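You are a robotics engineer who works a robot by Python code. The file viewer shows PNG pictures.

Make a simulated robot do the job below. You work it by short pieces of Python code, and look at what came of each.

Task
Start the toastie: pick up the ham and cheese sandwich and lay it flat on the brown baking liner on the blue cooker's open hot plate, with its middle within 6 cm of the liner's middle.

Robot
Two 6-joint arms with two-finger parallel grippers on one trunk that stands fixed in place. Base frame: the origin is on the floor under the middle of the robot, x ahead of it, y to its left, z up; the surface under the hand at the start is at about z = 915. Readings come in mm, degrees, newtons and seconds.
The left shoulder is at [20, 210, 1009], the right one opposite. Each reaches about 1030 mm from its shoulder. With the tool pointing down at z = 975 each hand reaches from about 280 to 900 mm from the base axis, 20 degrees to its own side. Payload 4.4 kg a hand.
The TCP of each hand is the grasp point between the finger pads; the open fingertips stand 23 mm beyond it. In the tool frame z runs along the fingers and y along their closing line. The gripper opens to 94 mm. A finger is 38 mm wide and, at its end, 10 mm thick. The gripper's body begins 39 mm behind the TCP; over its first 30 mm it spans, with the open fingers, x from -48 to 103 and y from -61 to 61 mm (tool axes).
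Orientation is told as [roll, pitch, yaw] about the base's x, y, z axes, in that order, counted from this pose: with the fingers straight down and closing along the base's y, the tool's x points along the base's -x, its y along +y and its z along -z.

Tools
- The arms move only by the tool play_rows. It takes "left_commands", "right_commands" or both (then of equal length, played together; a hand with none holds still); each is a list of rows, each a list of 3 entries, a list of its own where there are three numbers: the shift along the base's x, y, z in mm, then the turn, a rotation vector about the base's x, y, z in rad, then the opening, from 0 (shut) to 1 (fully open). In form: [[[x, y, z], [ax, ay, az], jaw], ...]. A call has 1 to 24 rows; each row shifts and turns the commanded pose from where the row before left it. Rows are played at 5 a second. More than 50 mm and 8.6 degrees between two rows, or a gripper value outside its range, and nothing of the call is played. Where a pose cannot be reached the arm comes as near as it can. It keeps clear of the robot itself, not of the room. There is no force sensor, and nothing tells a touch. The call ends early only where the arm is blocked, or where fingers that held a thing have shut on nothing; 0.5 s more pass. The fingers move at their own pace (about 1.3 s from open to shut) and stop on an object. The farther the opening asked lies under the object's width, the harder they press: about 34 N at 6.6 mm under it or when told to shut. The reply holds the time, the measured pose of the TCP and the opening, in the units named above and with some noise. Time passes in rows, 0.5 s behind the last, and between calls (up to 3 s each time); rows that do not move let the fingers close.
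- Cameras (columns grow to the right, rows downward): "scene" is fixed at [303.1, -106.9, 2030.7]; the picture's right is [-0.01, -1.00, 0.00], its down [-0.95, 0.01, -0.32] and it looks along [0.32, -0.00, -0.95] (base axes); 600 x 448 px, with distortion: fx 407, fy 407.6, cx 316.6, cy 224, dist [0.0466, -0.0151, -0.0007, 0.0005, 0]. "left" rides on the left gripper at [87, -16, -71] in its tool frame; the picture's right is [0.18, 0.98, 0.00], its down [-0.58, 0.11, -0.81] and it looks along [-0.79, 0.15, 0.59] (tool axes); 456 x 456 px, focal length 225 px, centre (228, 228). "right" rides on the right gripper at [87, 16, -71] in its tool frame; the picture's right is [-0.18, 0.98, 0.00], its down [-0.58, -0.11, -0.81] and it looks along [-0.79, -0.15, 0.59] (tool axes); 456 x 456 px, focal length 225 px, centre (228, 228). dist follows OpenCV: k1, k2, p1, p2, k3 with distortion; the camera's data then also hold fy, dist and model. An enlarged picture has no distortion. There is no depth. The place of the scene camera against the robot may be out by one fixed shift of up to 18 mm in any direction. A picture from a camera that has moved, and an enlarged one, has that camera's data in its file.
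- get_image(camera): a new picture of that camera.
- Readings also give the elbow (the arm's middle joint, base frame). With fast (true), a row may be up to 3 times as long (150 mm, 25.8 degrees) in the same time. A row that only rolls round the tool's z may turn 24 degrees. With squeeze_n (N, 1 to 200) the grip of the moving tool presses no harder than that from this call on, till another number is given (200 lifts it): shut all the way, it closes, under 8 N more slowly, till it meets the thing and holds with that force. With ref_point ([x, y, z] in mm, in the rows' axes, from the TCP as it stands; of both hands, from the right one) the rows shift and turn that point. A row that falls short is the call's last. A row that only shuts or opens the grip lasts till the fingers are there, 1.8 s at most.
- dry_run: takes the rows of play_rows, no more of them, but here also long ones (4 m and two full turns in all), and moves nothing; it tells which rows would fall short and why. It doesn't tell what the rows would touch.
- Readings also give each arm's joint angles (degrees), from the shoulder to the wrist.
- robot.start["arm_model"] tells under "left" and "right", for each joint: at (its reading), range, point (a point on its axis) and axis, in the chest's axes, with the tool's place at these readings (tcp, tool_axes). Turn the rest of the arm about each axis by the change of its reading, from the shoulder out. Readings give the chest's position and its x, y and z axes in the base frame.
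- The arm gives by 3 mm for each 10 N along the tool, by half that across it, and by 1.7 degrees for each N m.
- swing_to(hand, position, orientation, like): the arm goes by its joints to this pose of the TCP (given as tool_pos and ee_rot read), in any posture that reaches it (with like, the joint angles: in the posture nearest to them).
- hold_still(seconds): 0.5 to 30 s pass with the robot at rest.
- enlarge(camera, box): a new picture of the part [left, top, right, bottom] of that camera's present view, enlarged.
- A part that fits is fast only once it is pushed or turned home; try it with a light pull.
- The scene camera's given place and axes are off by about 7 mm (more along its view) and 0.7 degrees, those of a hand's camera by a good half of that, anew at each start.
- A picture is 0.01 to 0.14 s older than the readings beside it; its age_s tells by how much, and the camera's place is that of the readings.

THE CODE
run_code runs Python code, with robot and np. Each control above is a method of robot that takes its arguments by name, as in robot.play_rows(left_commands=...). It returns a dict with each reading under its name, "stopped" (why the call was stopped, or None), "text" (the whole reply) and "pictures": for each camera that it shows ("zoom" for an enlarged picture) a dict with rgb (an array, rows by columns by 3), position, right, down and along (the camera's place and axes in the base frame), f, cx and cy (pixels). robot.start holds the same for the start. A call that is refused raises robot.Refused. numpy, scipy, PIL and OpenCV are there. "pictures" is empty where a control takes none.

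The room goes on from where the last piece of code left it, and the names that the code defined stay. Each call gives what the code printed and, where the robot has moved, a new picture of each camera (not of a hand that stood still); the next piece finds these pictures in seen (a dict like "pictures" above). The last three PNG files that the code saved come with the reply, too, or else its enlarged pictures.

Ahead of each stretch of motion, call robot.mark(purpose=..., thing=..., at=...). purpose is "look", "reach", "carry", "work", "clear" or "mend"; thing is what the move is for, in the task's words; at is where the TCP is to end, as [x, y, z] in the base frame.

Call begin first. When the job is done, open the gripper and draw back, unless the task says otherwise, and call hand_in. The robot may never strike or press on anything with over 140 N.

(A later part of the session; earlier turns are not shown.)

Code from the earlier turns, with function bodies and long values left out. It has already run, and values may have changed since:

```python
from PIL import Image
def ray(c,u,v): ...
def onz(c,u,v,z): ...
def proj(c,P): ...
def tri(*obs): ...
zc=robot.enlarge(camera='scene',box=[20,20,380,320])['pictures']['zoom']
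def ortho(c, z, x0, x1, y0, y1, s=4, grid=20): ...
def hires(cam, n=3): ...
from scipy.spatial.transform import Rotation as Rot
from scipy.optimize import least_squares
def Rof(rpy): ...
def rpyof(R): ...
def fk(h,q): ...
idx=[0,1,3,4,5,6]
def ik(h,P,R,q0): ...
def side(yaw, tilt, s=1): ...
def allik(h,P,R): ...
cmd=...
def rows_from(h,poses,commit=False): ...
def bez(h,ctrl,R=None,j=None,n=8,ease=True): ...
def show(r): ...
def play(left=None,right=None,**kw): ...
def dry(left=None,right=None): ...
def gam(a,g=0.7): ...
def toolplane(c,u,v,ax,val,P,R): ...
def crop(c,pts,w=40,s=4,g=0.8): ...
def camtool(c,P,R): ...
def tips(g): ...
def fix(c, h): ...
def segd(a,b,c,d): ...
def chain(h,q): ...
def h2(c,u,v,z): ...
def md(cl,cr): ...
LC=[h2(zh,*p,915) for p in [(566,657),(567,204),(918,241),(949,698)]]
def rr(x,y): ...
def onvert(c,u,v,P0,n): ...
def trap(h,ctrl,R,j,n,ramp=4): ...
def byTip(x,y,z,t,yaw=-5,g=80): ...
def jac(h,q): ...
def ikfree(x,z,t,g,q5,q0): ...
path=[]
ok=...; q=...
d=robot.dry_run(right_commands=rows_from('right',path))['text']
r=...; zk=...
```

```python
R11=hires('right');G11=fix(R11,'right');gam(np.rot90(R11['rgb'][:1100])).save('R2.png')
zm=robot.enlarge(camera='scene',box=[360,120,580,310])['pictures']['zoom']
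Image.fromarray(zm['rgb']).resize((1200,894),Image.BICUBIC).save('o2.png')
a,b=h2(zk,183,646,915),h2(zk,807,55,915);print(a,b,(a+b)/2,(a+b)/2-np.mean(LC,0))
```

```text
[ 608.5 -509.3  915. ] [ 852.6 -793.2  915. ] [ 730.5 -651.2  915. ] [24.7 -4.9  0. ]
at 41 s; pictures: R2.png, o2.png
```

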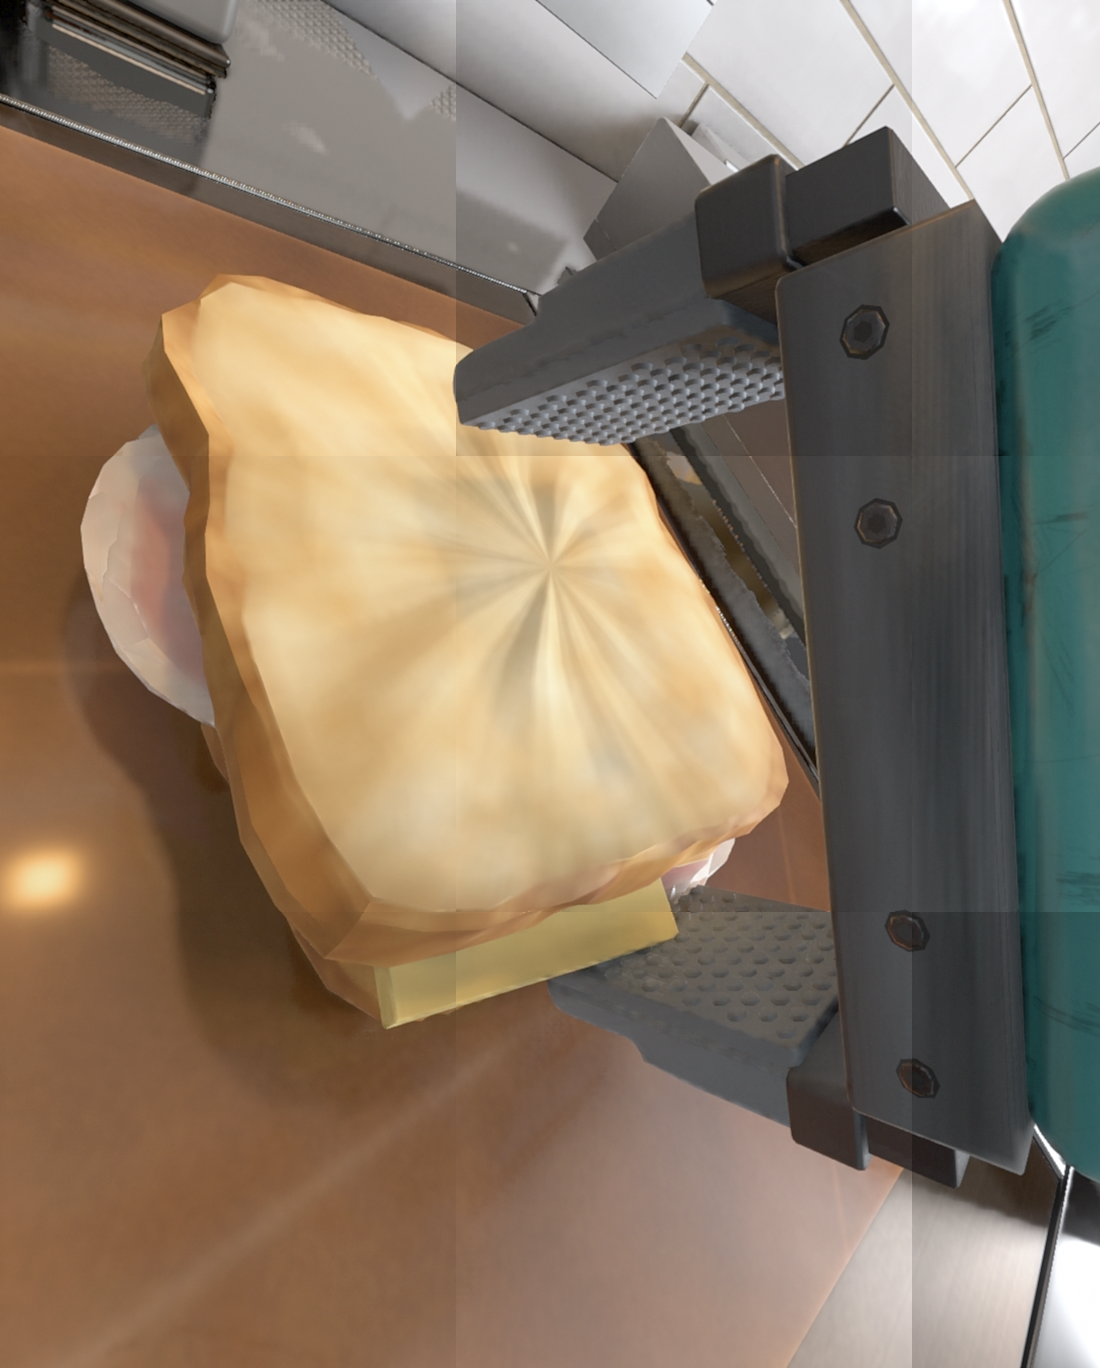

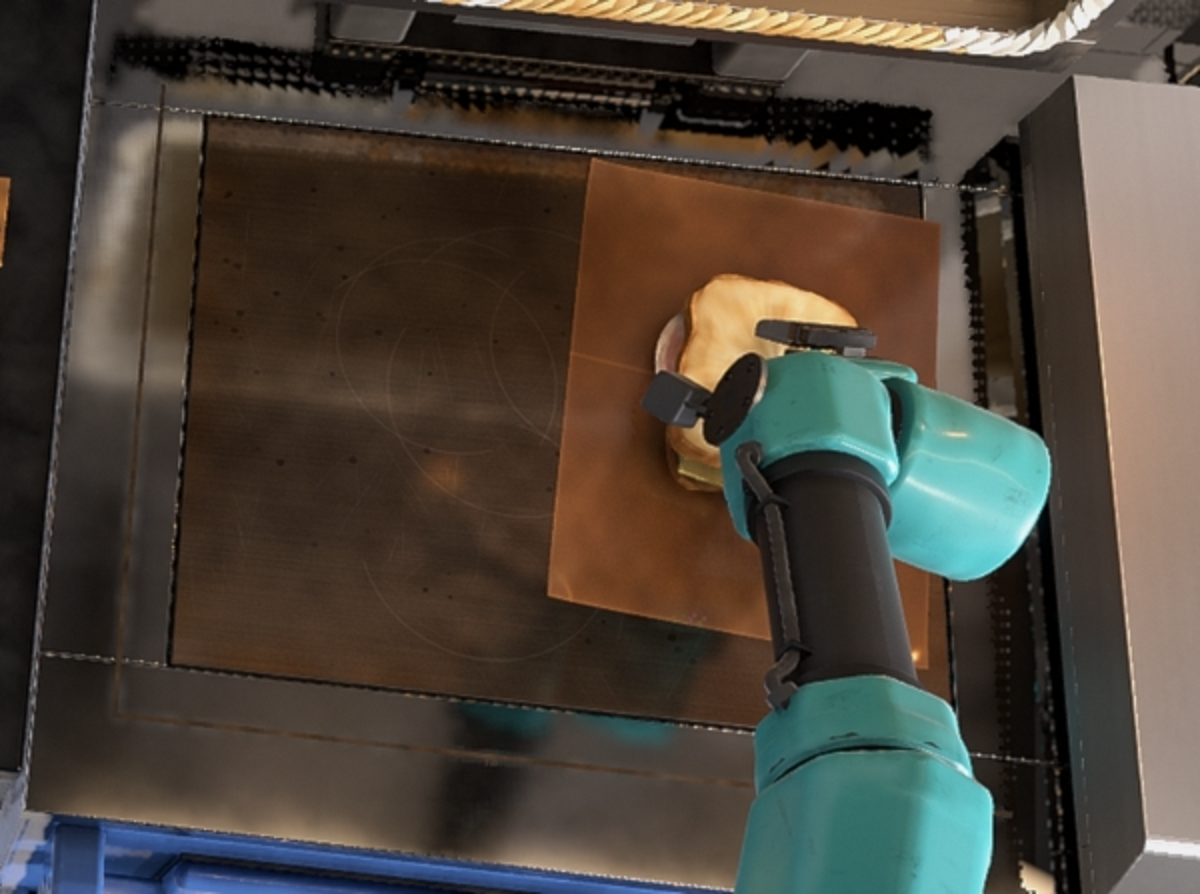

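```python
P0=cmd['right']['P'];Rc=cmd['right']['R']
robot.mark(purpose='clear',thing='ham and cheese sandwich',at=[540,-560,1130])
path=[(P0+np.array([-d,0.1*d,dz]),Rc,1.0) for d,dz in [(4,0),(11,0),(20,0.5),(30,2),(38,6)]]
r=play(right=path)
R12=hires('right');gam(np.rot90(R12['rgb'][:1100])).save('R2.png')
zm=robot.enlarge(camera='scene',box=[360,120,580,310])['pictures']['zoom']
Image.fromarray(zm['rgb']).resize((1200,894),Image.BICUBIC).save('o2.png')
```

```text
stopped: None
left [488.5, 443.0, 1200.5] [-0.2, 0.1, -8.0] 39.4 [3.4, 7.2, 0.0, 97.9, -20.7, 74.8, -6.0]
right [665.3, -637.8, 974.1] [30.1, 0.0, -96.2] 93.9 [26.3, 34.3, 0.0, 80.9, -11.2, 28.1, 72.6]
at 42 s; pictures: scene, right, R2.png, o2.png
```

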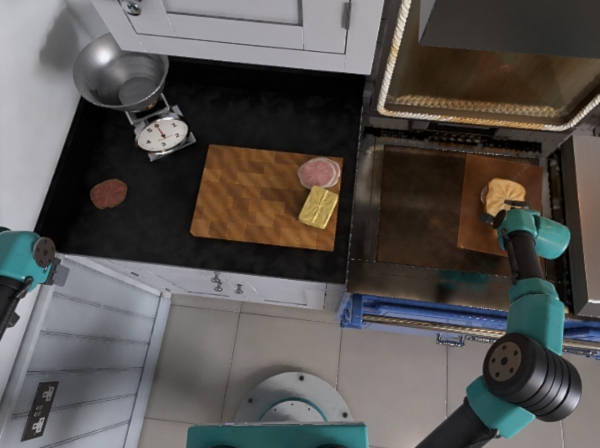

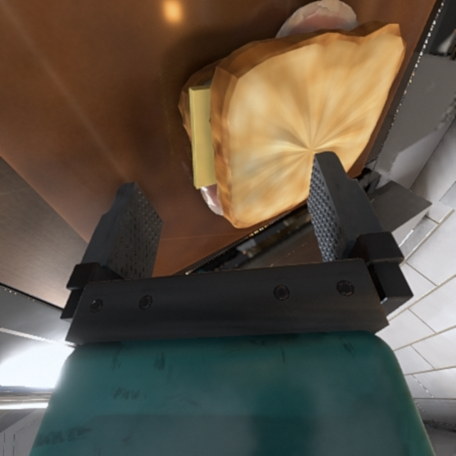

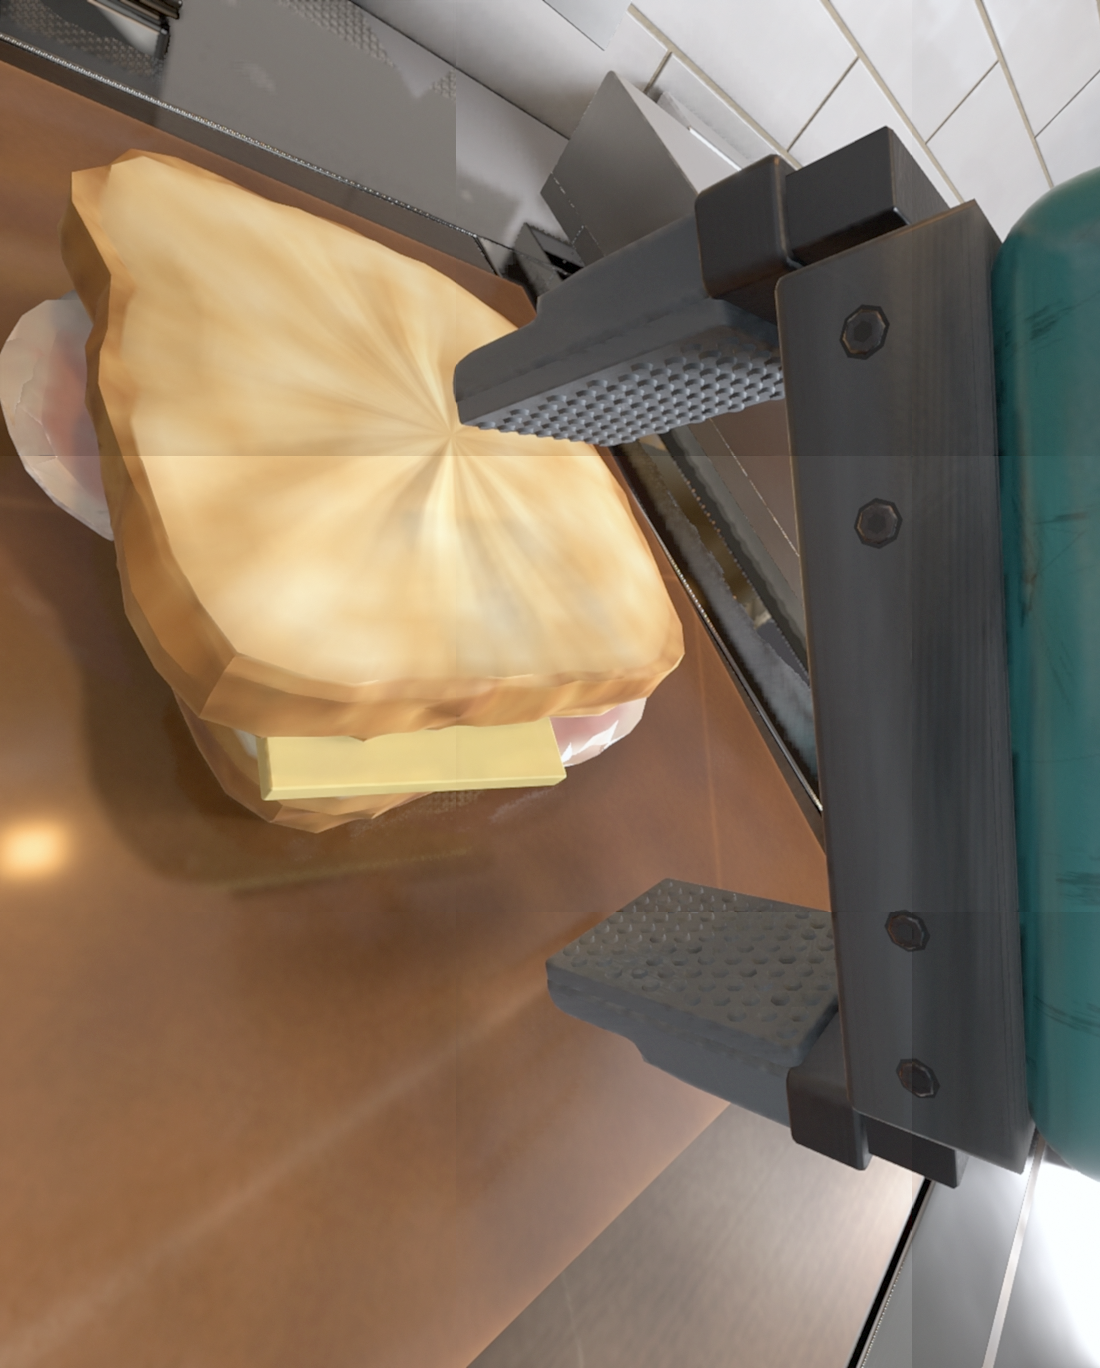

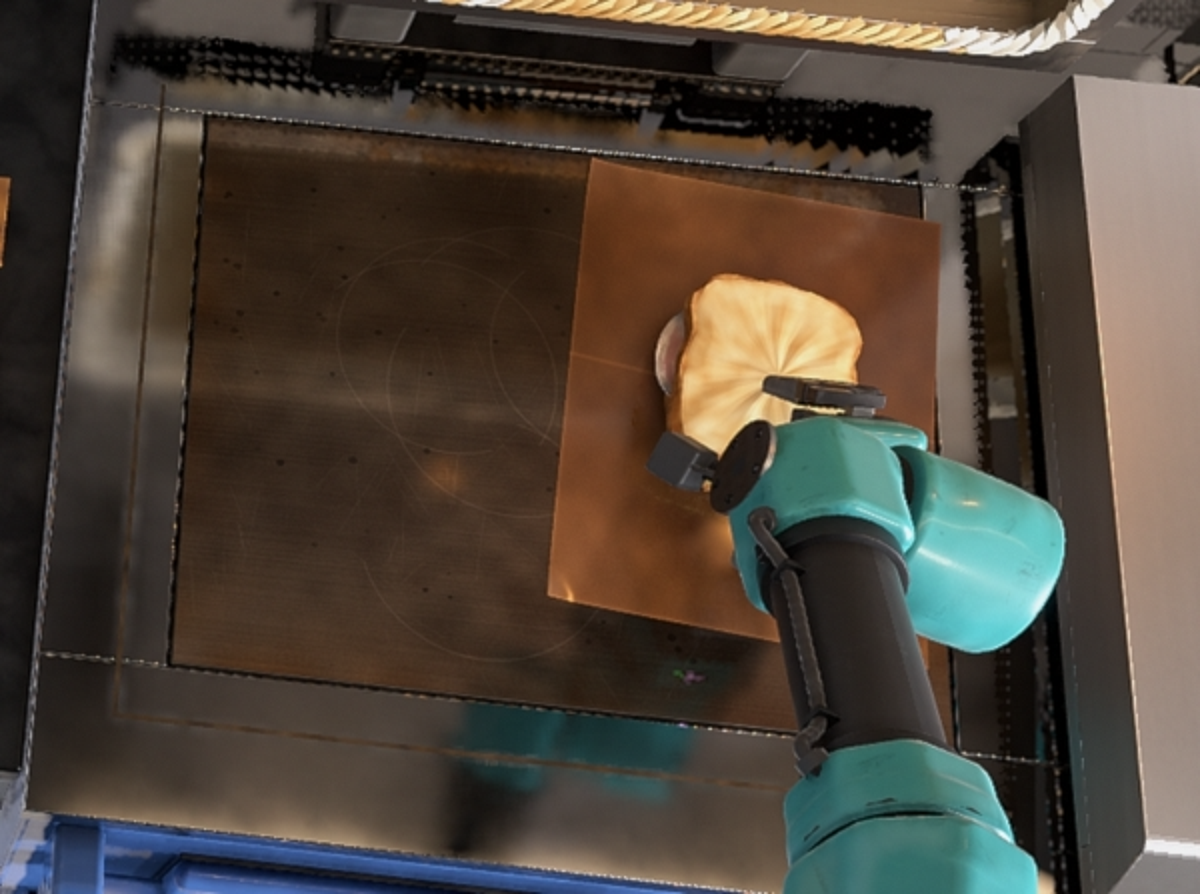

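```python
robot.mark(purpose='clear',thing='ham and cheese sandwich',at=[520,-590,1110])
path=bez('right',[[630,-632,1030],[520,-590,1110]],side(-8,66),1.0,n=8)
d=robot.dry_run(right_commands=rows_from('right',path))['text'];print(d)
if 'every row' in d: r=play(right=path)
zm=robot.enlarge(camera='scene',box=[360,120,580,310])['pictures']['zoom']
Image.fromarray(zm['rgb']).resize((1200,894),Image.BICUBIC).save('o2.png')
zn=robot.enlarge(camera='scene',box=[20,20,380,320])['pictures']['zoom']
Image.fromarray(np.hstack([zc['rgb'],zn['rgb']])).save('o1.png')
LN=np.array([h2(zm,*p,915) for p in [(548,596),(591,158),(939,223),(928,669)]])
print('liner mid',LN.mean(0),'shift',LN.mean(0)-np.mean(LC,0),np.linalg.norm(LN-np.array(LC),axis=1))
Cs=h2(zm,778,372,953);print('sandwich',Cs,np.linalg.norm((Cs-LN.mean(0))[:2]))
print('top height',tri((G11,*rr(551,566)),(fix(R12,'right'),*rr(452,433))))
```

```text
every row is in reach
stopped: None
left [488.4, 443.1, 1200.5] [-0.2, 0.1, -8.0] 39.4 [3.4, 7.2, 0.0, 97.9, -20.7, 74.8, -6.0]
right [519.3, -589.6, 1109.6] [24.1, -0.1, -97.9] 93.9 [23.3, 10.8, 0.0, 100.7, -16.6, 38.1, 80.5]
liner mid [ 731.1 -651.5  915. ] shift [25.2 -5.2  0. ] [38.2 38.5 20.3 19.9]
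sandwich [ 736.  -652.5  953. ] 5.021924771251373
top height (array([ 738.6, -647.7,  953.1]), [0.4, 0.4])
at 44 s; pictures: scene, right, o2.png, o1.png
```

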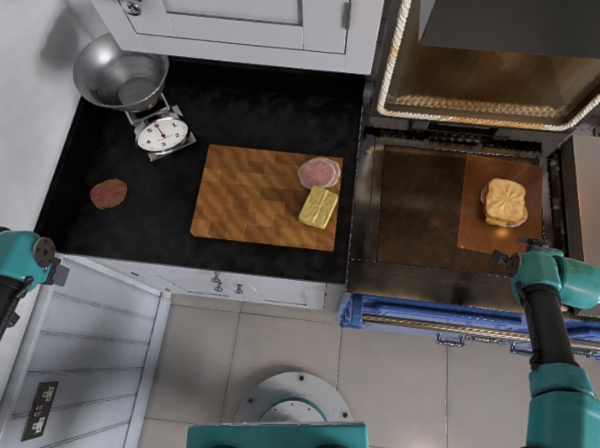

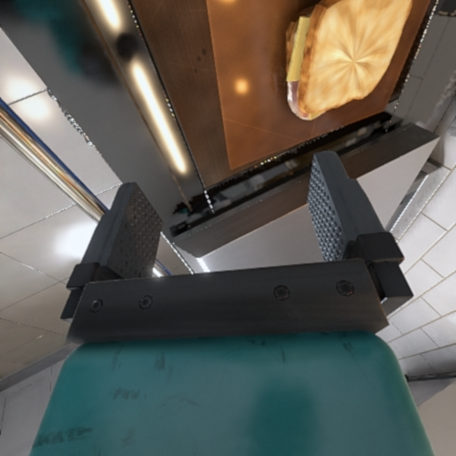

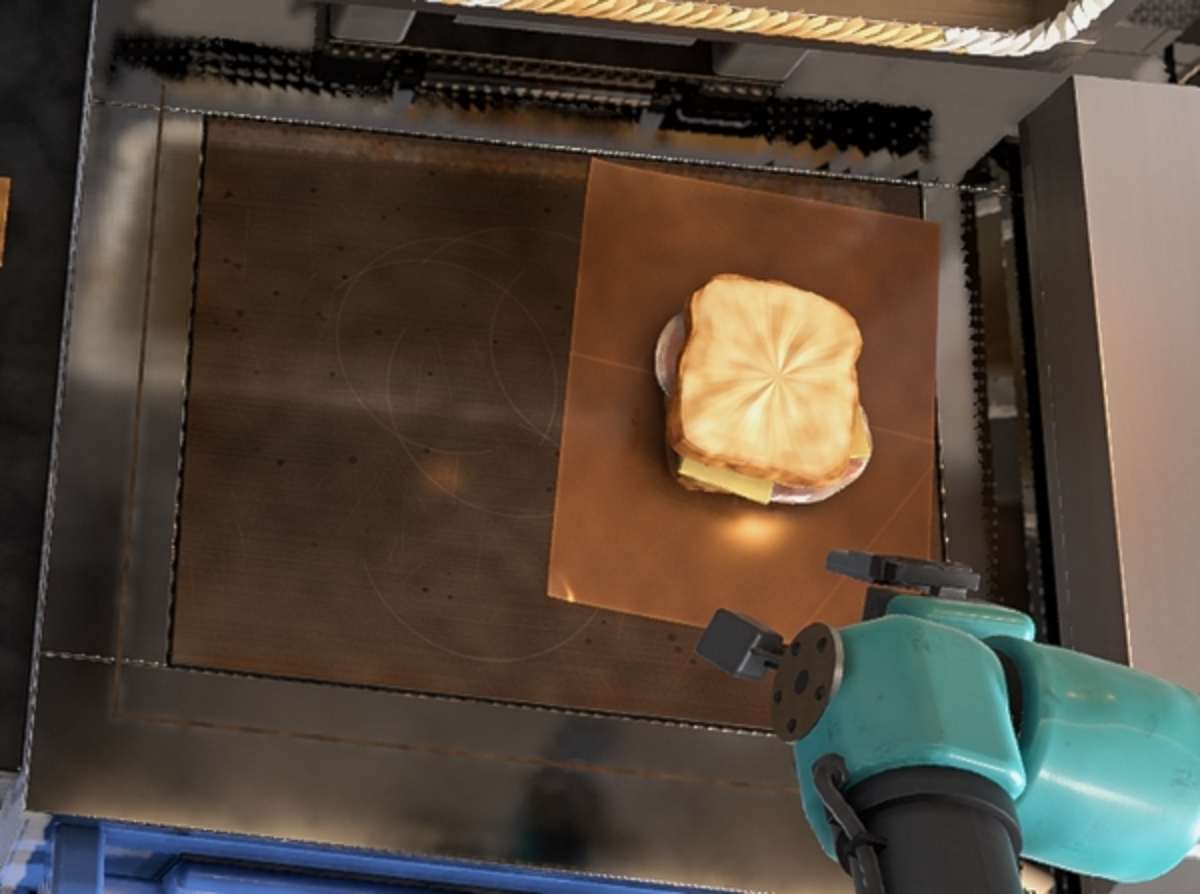

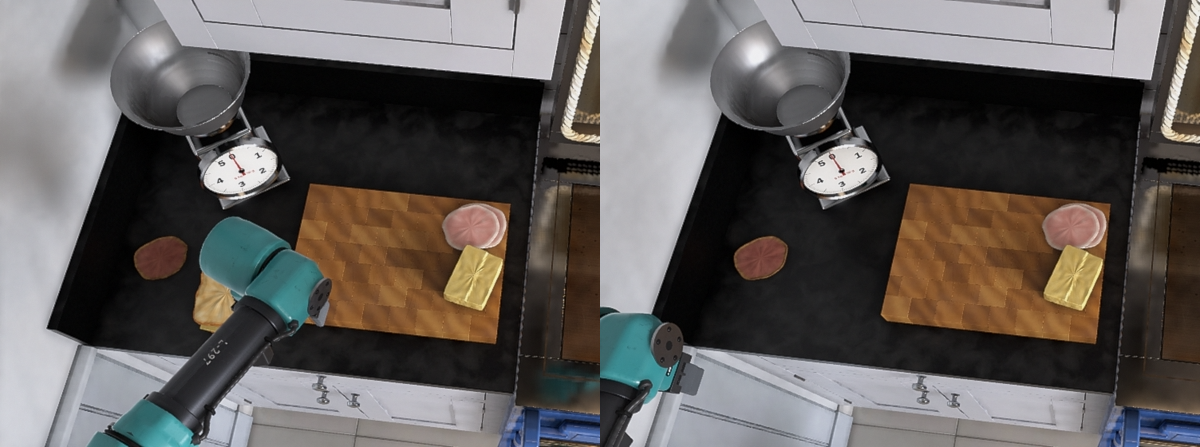

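Request:
hand_in()

```text
Handed in.
```

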